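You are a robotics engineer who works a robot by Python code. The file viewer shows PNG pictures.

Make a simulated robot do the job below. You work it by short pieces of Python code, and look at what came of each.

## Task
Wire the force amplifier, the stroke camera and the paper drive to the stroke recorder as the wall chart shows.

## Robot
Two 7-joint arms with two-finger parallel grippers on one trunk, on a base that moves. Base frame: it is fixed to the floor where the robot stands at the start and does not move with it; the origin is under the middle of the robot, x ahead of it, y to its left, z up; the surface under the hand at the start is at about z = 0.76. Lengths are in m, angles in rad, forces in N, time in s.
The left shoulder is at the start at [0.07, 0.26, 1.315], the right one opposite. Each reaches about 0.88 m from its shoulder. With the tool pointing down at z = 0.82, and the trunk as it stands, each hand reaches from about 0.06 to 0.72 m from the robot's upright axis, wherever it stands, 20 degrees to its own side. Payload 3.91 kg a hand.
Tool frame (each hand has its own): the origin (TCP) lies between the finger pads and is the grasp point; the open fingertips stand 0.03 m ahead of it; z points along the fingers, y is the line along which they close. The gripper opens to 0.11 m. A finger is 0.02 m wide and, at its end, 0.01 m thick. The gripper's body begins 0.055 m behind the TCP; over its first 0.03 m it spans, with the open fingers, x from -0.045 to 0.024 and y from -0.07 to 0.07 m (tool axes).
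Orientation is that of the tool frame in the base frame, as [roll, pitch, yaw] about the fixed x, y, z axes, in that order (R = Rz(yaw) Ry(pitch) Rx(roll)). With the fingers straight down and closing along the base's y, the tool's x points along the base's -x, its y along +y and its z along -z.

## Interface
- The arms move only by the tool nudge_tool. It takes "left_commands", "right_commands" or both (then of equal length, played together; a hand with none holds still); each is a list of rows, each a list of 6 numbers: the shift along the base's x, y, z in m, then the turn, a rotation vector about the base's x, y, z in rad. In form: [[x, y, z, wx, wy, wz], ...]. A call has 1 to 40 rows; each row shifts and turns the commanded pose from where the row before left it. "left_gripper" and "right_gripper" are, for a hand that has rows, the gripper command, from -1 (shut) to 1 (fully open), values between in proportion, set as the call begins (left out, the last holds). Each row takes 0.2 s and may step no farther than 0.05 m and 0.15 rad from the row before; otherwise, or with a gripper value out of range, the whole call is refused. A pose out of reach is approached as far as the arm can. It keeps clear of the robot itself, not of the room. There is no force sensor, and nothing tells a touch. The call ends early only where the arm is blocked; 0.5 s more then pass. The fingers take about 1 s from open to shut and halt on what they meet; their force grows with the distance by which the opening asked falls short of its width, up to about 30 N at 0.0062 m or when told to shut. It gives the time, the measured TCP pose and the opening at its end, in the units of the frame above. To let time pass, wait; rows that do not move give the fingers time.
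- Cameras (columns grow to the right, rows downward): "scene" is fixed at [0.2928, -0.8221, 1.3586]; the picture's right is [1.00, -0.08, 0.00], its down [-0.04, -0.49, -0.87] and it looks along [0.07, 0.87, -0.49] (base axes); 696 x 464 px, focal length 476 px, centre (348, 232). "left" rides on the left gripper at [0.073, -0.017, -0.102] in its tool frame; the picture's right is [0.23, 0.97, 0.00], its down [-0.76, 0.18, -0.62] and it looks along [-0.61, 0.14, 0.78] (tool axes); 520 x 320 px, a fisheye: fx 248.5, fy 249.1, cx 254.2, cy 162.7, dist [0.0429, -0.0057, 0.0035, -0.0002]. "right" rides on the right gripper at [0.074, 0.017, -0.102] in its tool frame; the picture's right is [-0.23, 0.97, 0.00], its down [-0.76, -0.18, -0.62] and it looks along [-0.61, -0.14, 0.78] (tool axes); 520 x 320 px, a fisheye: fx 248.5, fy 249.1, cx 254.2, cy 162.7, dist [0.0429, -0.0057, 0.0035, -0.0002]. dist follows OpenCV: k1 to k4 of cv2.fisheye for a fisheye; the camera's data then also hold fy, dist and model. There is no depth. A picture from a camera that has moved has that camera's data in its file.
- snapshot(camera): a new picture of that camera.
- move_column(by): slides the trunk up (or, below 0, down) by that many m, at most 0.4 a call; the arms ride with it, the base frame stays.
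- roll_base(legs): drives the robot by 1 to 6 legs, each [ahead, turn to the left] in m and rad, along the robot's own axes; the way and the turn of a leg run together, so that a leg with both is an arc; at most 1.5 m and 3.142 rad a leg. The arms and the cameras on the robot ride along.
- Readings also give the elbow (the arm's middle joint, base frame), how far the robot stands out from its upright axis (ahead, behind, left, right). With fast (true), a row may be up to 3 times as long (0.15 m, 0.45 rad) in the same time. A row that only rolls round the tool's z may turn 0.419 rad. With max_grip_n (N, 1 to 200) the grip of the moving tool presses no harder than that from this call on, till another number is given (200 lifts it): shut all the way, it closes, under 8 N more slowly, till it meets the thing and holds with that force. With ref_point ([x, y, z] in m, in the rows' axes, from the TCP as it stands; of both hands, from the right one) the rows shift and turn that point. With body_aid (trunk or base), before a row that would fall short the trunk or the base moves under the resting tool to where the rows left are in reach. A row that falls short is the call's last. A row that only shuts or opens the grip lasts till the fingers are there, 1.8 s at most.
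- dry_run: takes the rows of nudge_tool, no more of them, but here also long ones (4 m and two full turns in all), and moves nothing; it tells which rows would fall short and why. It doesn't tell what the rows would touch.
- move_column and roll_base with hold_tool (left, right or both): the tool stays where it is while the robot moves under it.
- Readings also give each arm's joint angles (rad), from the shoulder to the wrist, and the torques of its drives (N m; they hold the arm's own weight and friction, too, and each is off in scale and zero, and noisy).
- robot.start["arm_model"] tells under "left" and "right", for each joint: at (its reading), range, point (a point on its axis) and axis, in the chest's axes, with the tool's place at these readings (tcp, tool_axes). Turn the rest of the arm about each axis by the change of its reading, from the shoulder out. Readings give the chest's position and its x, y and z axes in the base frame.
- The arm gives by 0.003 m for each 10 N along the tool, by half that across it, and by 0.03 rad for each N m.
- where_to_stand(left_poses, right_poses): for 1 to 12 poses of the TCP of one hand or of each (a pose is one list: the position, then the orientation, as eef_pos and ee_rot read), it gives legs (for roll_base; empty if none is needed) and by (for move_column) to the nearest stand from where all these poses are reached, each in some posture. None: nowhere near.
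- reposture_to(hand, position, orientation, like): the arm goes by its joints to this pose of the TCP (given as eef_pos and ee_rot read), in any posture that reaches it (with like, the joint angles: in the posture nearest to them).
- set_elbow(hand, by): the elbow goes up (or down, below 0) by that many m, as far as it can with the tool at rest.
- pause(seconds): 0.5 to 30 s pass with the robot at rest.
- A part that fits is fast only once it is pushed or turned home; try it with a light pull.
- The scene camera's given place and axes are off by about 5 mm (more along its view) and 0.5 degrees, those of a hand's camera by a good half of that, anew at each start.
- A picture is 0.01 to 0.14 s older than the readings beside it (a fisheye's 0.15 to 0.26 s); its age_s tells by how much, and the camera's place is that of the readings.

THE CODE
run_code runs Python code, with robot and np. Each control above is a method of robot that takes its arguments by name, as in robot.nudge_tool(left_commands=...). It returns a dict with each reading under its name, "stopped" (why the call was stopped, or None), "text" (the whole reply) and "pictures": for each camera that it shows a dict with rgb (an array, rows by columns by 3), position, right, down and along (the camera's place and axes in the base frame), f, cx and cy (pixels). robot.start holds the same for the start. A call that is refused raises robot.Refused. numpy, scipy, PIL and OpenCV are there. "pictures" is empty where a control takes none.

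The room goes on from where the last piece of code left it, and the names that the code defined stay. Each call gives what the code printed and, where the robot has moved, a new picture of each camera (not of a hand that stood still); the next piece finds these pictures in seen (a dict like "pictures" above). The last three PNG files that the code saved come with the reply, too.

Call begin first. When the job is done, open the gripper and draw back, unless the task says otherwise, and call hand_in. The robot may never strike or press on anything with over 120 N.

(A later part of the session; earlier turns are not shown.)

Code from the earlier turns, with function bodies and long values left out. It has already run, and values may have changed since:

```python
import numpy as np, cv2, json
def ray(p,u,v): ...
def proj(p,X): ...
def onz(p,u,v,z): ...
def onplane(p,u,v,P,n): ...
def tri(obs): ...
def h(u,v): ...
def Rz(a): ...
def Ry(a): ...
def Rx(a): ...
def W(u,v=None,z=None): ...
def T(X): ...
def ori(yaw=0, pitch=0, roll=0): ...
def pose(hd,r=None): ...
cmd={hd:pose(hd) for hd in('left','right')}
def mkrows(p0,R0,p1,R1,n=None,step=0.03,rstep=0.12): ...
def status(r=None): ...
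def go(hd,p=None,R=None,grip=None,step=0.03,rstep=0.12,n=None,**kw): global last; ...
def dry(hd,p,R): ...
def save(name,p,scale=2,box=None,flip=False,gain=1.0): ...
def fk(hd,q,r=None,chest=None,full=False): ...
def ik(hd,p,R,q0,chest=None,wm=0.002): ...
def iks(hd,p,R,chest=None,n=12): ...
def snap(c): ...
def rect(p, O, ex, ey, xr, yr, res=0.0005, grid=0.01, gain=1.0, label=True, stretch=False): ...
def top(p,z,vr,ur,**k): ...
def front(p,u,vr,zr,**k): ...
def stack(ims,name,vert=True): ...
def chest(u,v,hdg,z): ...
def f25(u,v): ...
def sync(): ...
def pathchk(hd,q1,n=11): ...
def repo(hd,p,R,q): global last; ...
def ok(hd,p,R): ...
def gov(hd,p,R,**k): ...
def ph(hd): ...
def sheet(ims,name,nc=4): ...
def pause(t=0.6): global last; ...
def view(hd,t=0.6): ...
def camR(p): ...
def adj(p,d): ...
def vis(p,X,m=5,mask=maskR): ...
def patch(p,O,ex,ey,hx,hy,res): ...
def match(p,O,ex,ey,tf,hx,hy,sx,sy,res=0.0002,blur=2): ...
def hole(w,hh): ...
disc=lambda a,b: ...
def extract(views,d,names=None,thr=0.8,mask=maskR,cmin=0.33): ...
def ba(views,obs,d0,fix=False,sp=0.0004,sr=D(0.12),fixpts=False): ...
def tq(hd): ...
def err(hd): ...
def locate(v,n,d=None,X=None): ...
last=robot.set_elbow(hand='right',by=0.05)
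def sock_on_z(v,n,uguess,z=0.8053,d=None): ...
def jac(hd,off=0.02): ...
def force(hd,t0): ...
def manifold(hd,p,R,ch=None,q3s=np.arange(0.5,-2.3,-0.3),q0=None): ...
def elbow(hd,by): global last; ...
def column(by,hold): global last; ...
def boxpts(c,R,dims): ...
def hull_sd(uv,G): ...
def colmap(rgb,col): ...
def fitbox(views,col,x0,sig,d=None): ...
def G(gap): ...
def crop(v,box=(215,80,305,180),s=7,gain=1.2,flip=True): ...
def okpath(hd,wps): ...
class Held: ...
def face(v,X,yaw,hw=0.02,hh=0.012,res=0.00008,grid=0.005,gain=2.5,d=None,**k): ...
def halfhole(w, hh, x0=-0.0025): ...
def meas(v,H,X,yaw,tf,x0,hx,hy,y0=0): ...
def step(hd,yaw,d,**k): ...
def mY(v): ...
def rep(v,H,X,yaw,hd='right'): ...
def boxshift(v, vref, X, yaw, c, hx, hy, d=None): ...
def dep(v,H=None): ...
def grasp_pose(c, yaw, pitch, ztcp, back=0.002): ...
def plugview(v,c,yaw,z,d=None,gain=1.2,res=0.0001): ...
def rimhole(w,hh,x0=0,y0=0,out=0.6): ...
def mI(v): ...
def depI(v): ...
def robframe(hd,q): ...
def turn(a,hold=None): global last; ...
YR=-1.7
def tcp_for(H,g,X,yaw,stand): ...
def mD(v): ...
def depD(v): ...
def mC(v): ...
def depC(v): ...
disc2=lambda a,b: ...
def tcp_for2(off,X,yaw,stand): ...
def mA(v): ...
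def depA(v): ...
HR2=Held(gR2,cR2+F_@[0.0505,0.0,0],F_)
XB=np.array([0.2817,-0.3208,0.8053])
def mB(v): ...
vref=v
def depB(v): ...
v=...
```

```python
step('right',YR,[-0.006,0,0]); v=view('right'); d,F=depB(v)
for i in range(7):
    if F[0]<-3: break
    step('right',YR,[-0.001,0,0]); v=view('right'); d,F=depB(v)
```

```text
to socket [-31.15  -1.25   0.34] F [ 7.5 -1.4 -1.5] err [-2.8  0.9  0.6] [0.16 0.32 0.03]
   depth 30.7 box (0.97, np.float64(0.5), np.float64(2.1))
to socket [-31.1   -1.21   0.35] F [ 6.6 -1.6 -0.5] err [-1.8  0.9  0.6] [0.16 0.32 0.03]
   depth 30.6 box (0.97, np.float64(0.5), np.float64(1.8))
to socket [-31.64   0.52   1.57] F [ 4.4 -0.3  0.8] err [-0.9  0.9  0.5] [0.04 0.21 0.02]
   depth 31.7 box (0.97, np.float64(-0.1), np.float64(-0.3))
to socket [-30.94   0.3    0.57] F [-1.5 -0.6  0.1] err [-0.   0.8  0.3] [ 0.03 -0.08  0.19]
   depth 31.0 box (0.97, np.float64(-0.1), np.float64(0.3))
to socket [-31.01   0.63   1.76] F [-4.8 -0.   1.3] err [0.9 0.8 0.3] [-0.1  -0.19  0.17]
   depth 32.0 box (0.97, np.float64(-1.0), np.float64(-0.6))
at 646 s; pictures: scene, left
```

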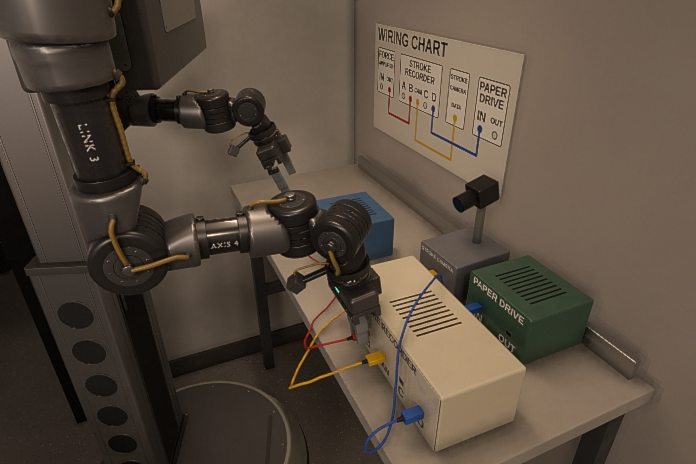

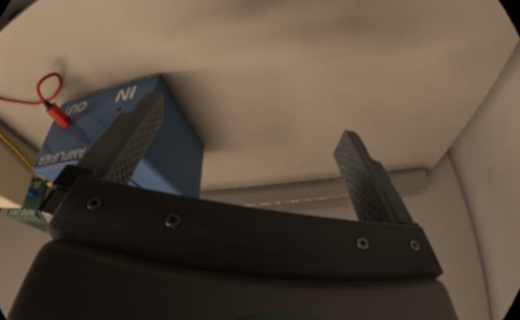

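```python
step('right',YR,[0.006,0,0]); v=view('right'); d,F=depB(v)
step('right',YR,[-0.004,0,0]); v=view('right'); d,F=depB(v)
step('right',YR,[0,0,0],grip=G(0.030),n=4)
v=view('right'); print(last['right_gripper opening'] if 'right_gripper opening' in last else [k for k in last.keys()])
print(T(cmd['right'][0]))
import PIL.Image as Im
Im.fromarray(v['rgb']).resize((1040,640),Im.LANCZOS).save('rel.png')
```

```text
to socket [-31.61   0.18   1.13] F [13.3 -1.4 -3.7] err [-4.8  1.   0.6] [0.22 0.43 0.15]
   depth 31.4 box (0.97, np.float64(0.2), np.float64(0.3))
to socket [-31.62  -0.29   1.34] F [ 1.2 -0.1  0. ] err [-0.9  0.9  0.4] [-0.03 -0.02  0.06]
   depth 31.7 box (0.98, np.float64(-0.1), np.float64(0.6))
['stopped', 'text', 'time_s', 'left_eef_pos', 'left_ee_rot', 'left_finger_gap', 'left_joint angles', 'left_joint torques', 'left_elbow', 'right_eef_pos', 'right_ee_rot', 'right_finger_gap', 'right_joint angles', 'right_joint torques', 'right_elbow', 'trunk travel left (down, up)', 'robot x, y, heading', 'stands out', 'chest position', 'chest axes', 'pictures']
[ 0.2642 -0.3206  0.8285]
at 650 s; pictures: scene, right, rel.png
```

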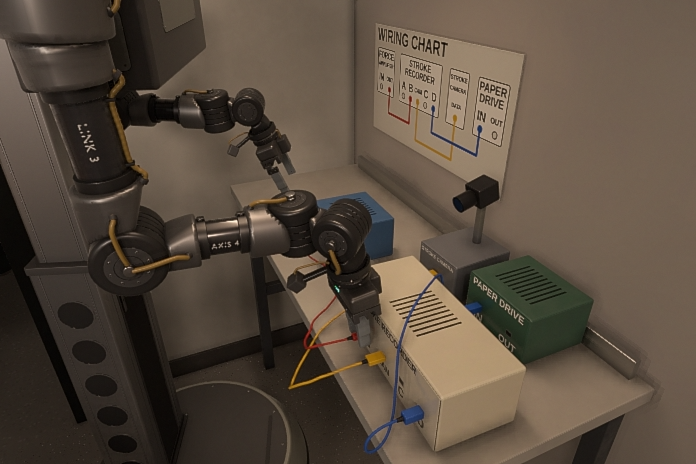

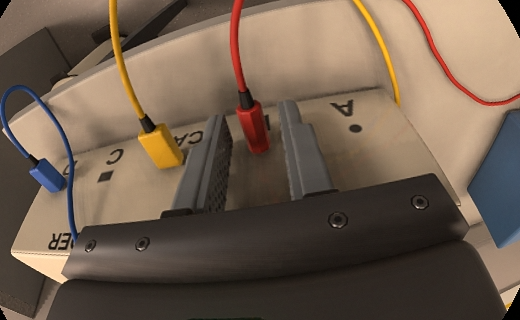

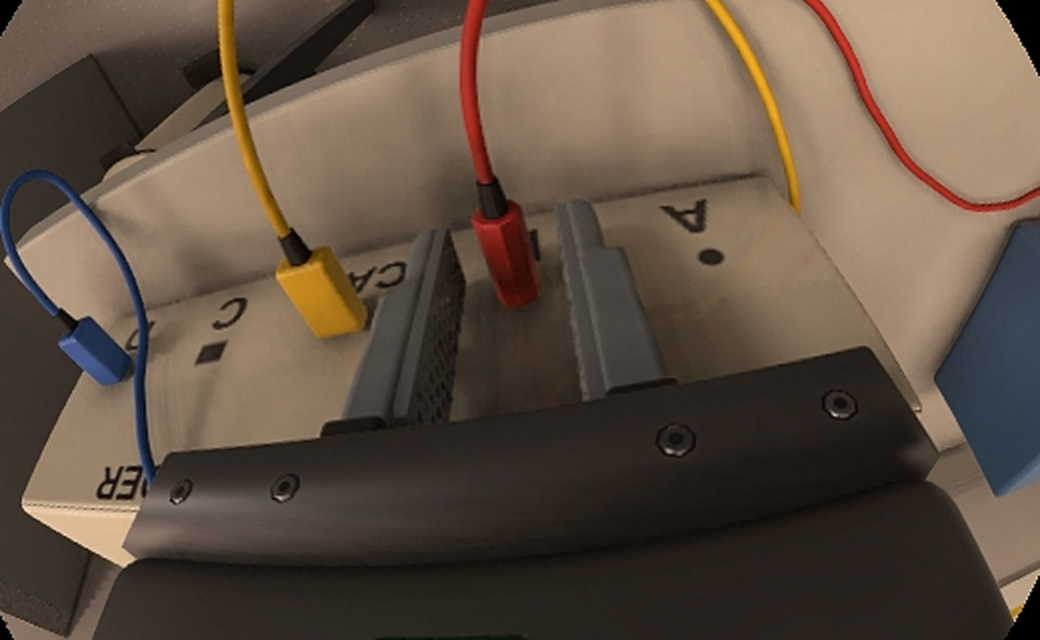

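```python
p=T(cmd['right'][0])
for pit in (8,12,16):
    tgt=p+np.array([-0.006,0,0.035])
    if ok('right',tgt,ori(YR,pit)):
        go('right',tgt,ori(YR,pit),step=0.01); print('pitch',pit); break
v=view('right'); print(T(cmd['right'][0]),err('right'))
Im.fromarray(v['rgb']).resize((1040,640),Im.LANCZOS).save('rel.png')
```

```text
pitch 8
[ 0.2582 -0.3206  0.8635] (array([ 0.1, -0.5, -0.1]), array([-0.03, -0.02,  0.06]))
at 652 s; pictures: scene, right, rel.png
```

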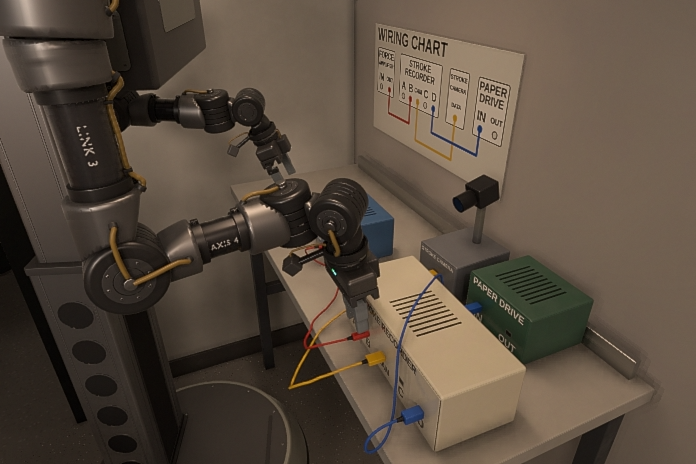

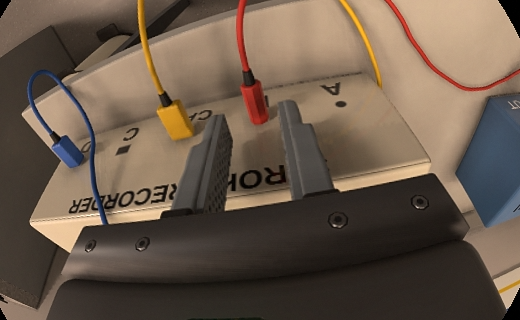

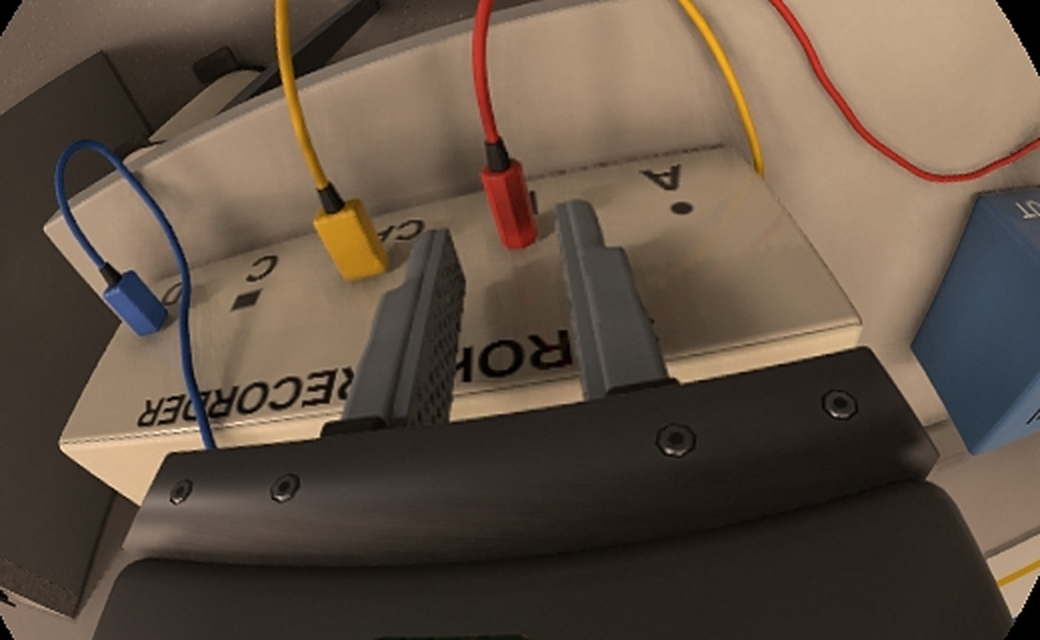

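```python
import io,contextlib
def okq(hd,p,R):
    with contextlib.redirect_stdout(io.StringIO()): return ok(hd,p,R)
for z in (0.90,0.94,0.98,1.02):
    for u in (0.26,0.30,0.36):
        print(z,u,[pit for pit in (0,8,16,24,32,45) if okq('right',[u,-0.32,z],ori(YR,pit))])
print(last['right_joint angles'],last['right_elbow'])
```

```text
0.9 0.26 [8, 16, 45]
0.9 0.3 [8, 16, 24, 32, 45]
0.9 0.36 [8, 16, 24, 32, 45]
0.94 0.26 [16, 24]
0.94 0.3 [16, 24]
0.94 0.36 [16, 24, 32, 45]
0.98 0.26 [24, 32]
0.98 0.3 [24, 32]
0.98 0.36 [24, 32]
1.02 0.26 [32, 45]
1.02 0.3 [32]
1.02 0.36 [32]
[-0.047, 0.115, -0.412, 1.868, 0.801, -1.67, -0.684] [0.0409, -0.2918, 1.0196]
at 652 s; pictures: scene
```

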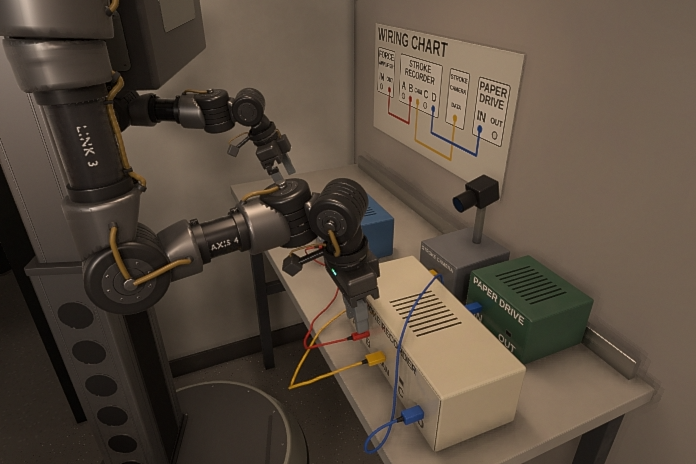

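```python
v1=v
for p,pit in (([0.25,-0.32,0.90],12),([0.25,-0.32,0.94],18),([0.25,-0.32,0.98],27)):
    if ok('right',p,ori(YR,pit)): go('right',p,ori(YR,pit),step=0.015)
    else: break
go('right',grip=1.0,n=5)
v=view('right'); ph('right'); print(last['right_finger_gap'],last['left_finger_gap'])
s=snap('scene')
save('s1.png',s,4,(270,290,450,464),gain=1.4)
save('s2.png',s,6,(400,235,540,345),gain=1.6)
save('r1.png',v,2,flip=True,gain=1.1)
```

```text
right [ 0.2494 -0.319   0.9818] [-0.113, 0.276, -0.503, 2.323, 0.817, -1.658, -0.534] elb [-0.1  -0.33  1.03]
0.11 0.1099
at 657 s; pictures: scene, right, s1.png, s2.png, r1.png
```

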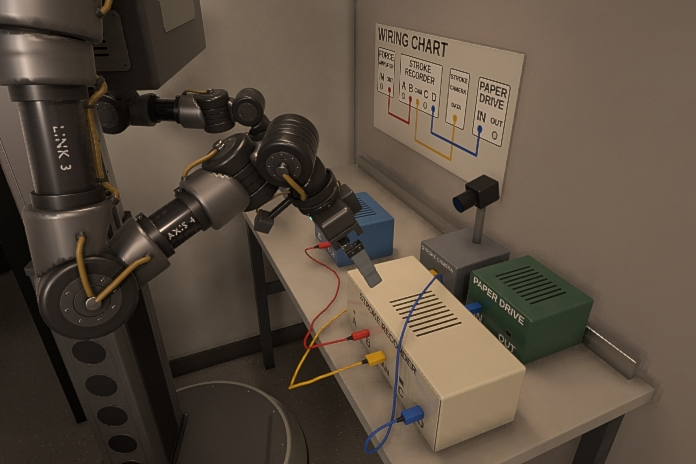

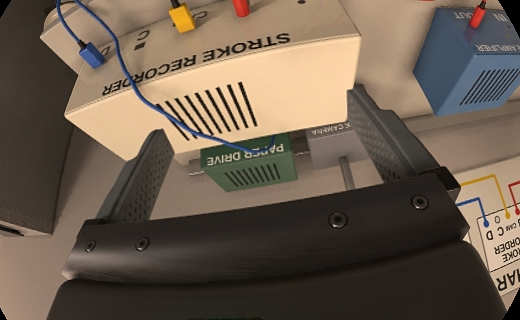

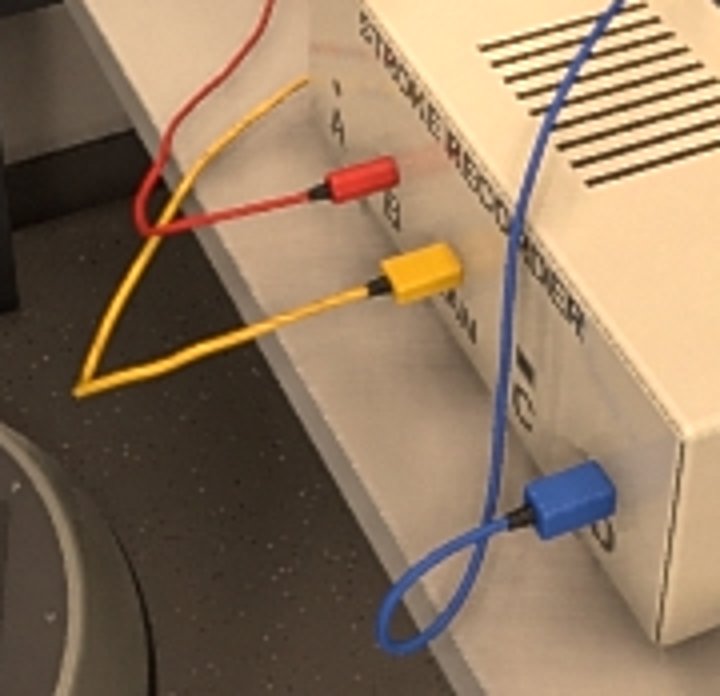

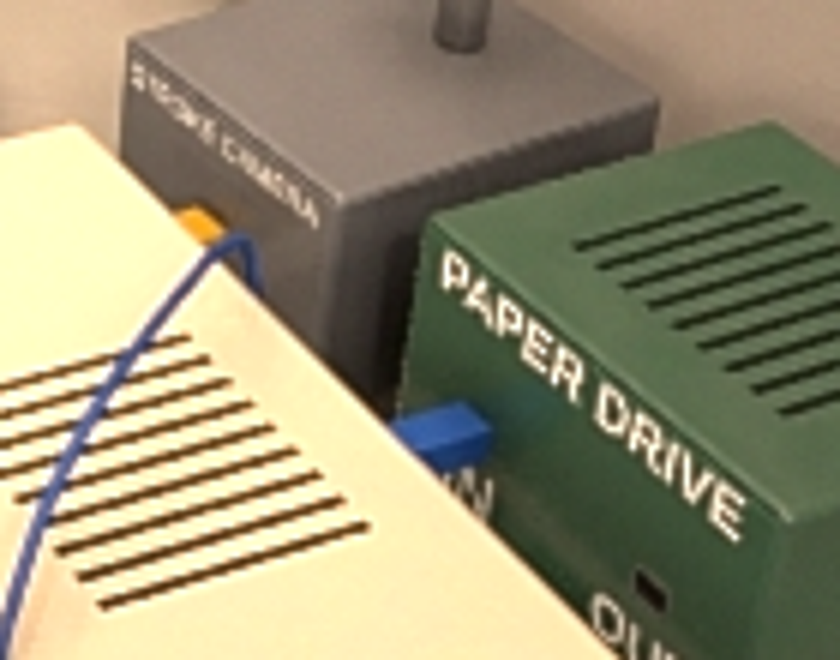

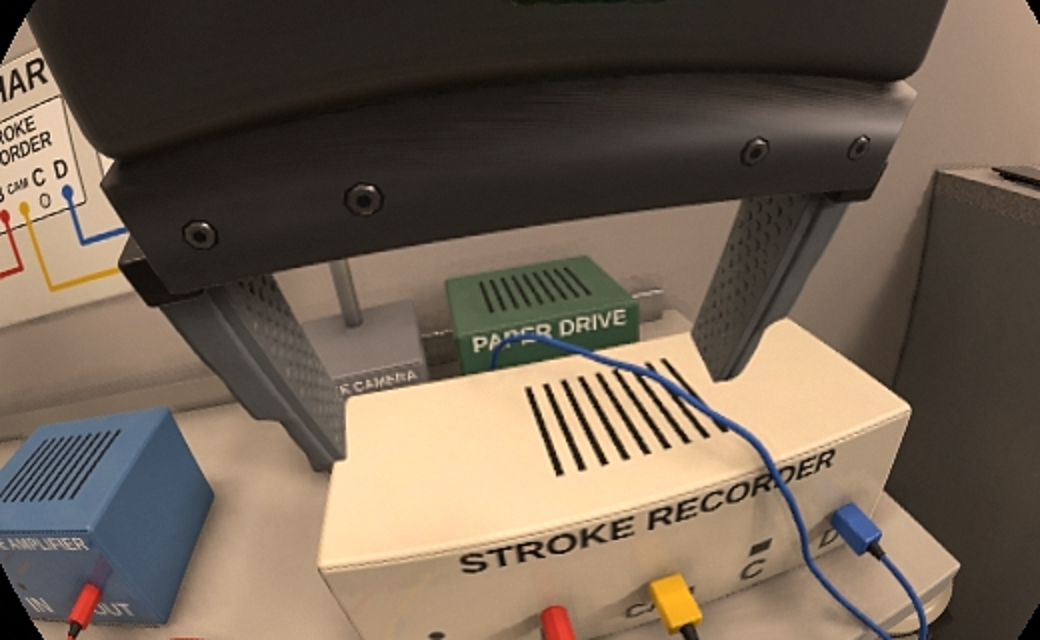

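```python
pl=T(cmd['left'][0]); Rl=cmd['left'][1]
for dz in (0.08,0.06,0.04):
    if okq('left',pl+[0,0,dz],Rl):
        go('left',pl+[0,0,dz],Rl,step=0.015); break
ph('left')
pause(5)
s=snap('scene'); s0=robot.start['pictures']['scene']
save('c.png',s,6,(368,15,530,185),gain=1.4)
a=Im.fromarray(np.clip(s0['rgb'][170:464,240:660]*1.4,0,255).astype(np.uint8)).resize((840,588),Im.BICUBIC)
b=Im.fromarray(np.clip(s['rgb'][170:464,240:660]*1.4,0,255).astype(np.uint8)).resize((840,588),Im.BICUBIC)
stack([a,b],'cmp.png')
save('amp.png',s,8,(295,225,355,275),gain=1.6)
```

```text
left [0.3075 0.2028 0.956 ] [-0.599, 0.136, -0.023, 2.478, 0.096, -1.501, -0.07] elb [-0.04  0.35  1.07]
at 663 s; pictures: scene, left, c.png, cmp.png, amp.png
```

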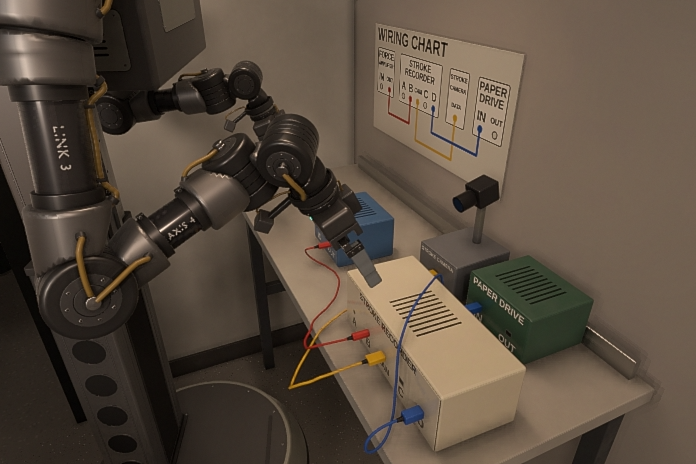

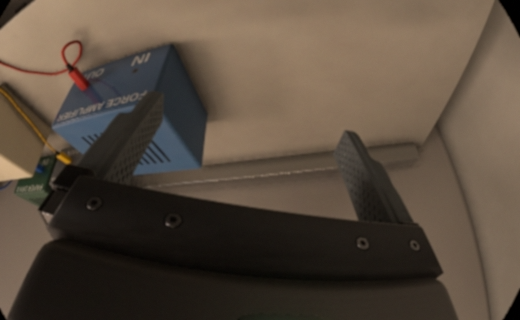

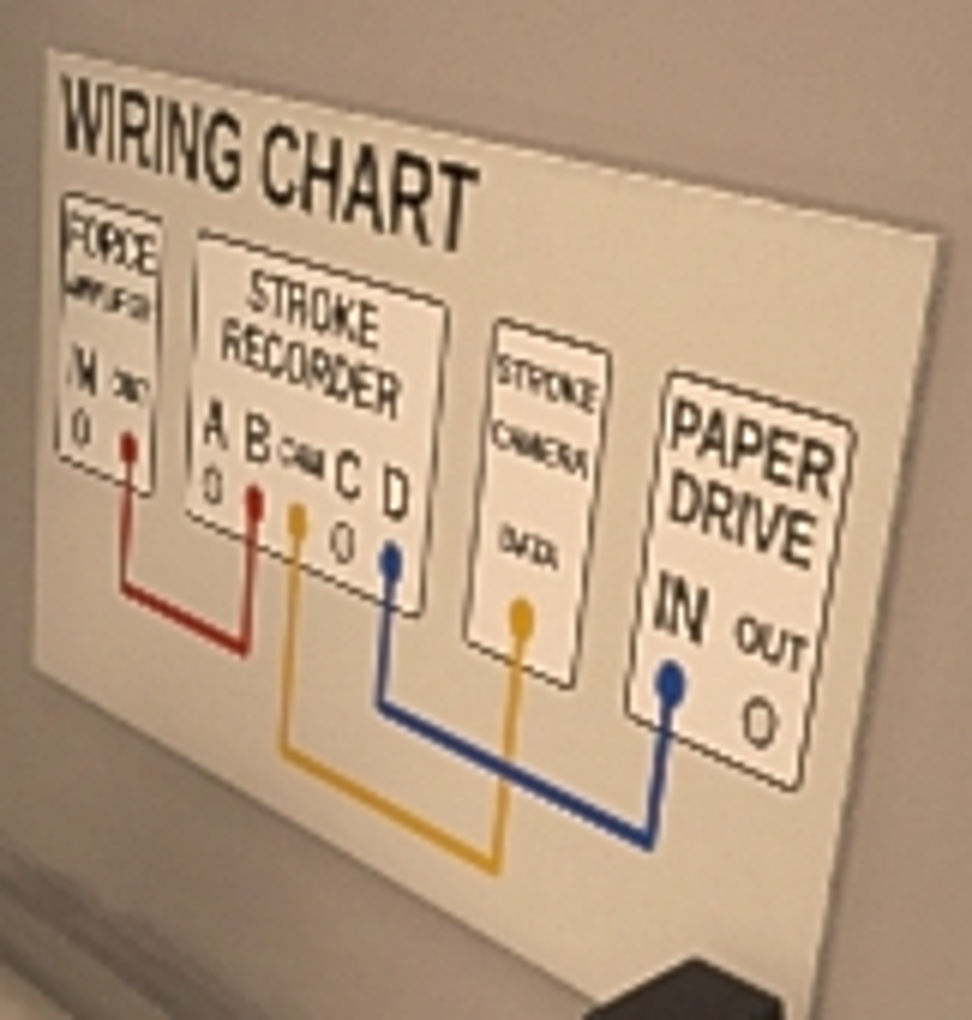

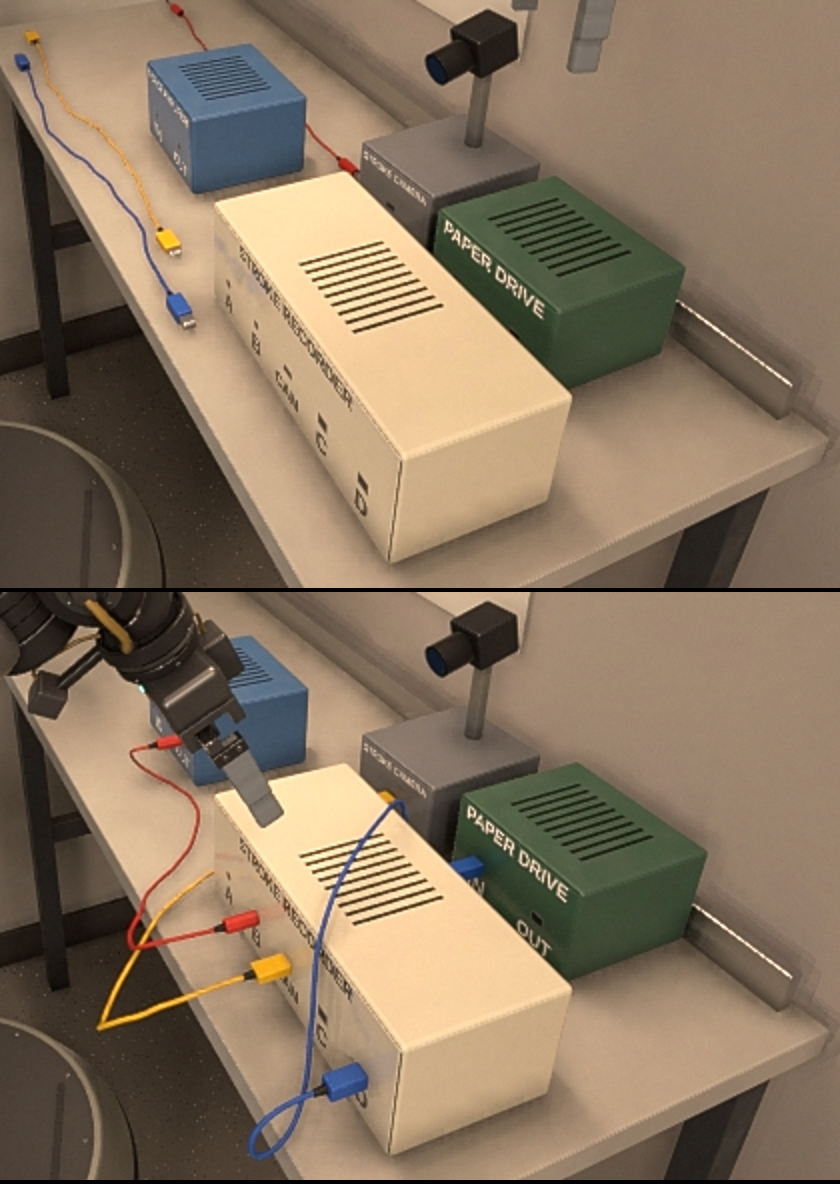

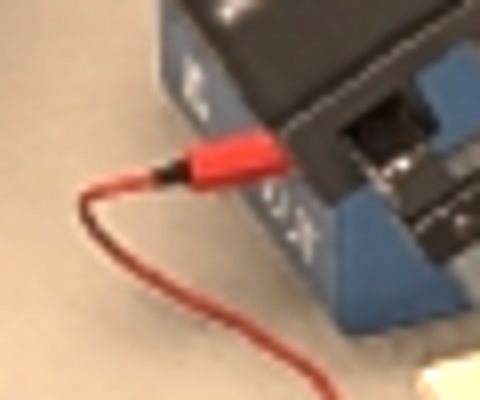

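```python
for p,pit in (([0.25,-0.32,1.03],36),([0.26,-0.32,1.02],32)):
    if okq('right',p,ori(YR,pit)):
        go('right',p,ori(YR,pit),step=0.015); break
pause(1); ph('right'); ph('left'); print(last['stopped'],last['right_finger_gap'],last['left_finger_gap'])
s=snap('scene'); save('fin.png',s,3,(270,190,610,464),gain=1.4)
```

```text
right [ 0.249  -0.3201  1.0311] [-0.133, 0.305, -0.503, 2.475, 0.808, -1.609, -0.499] elb [-0.11 -0.34  1.03]
left [0.3075 0.2029 0.9555] [-0.599, 0.136, -0.023, 2.475, 0.096, -1.497, -0.068] elb [-0.04  0.35  1.07]
None 0.11 0.1099
at 666 s; pictures: scene, right, fin.png
```

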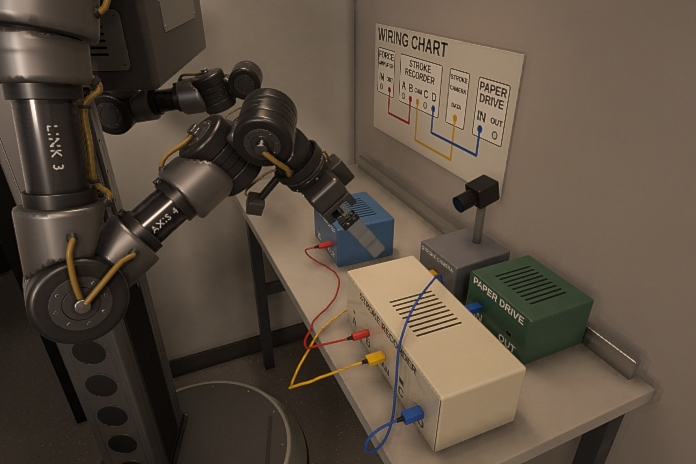

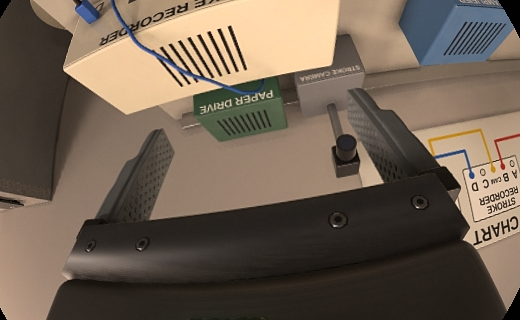

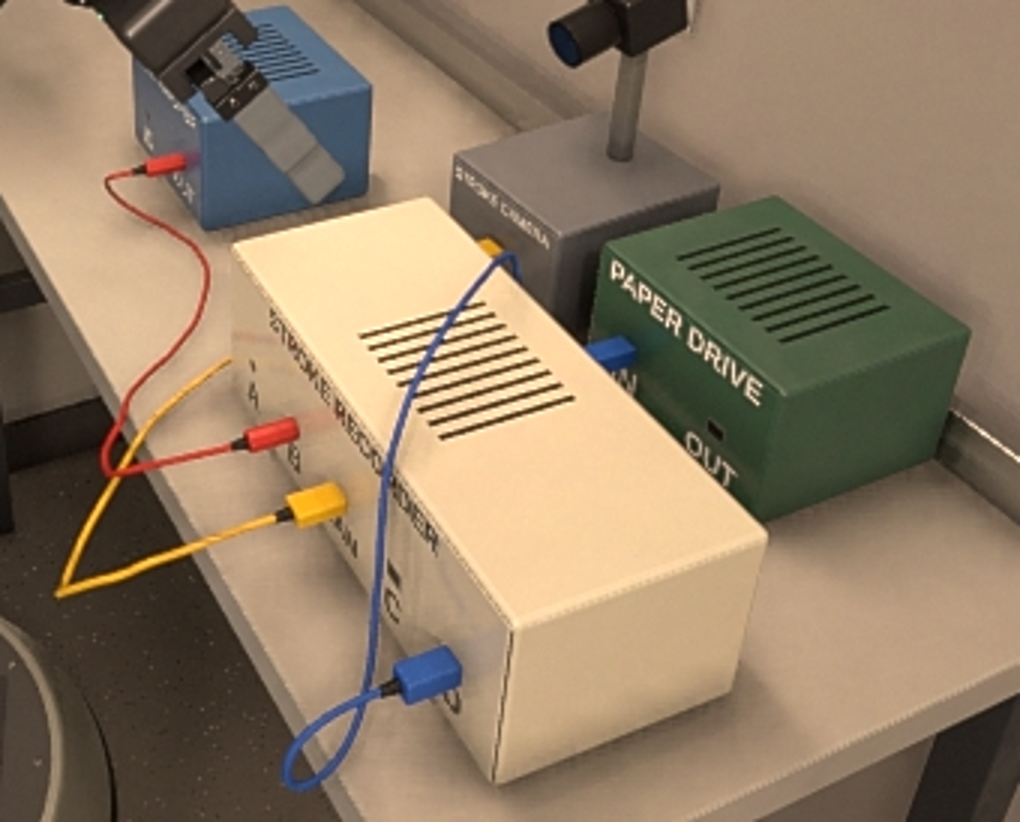

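Request:
hand_in()

```text
Handed in.
```

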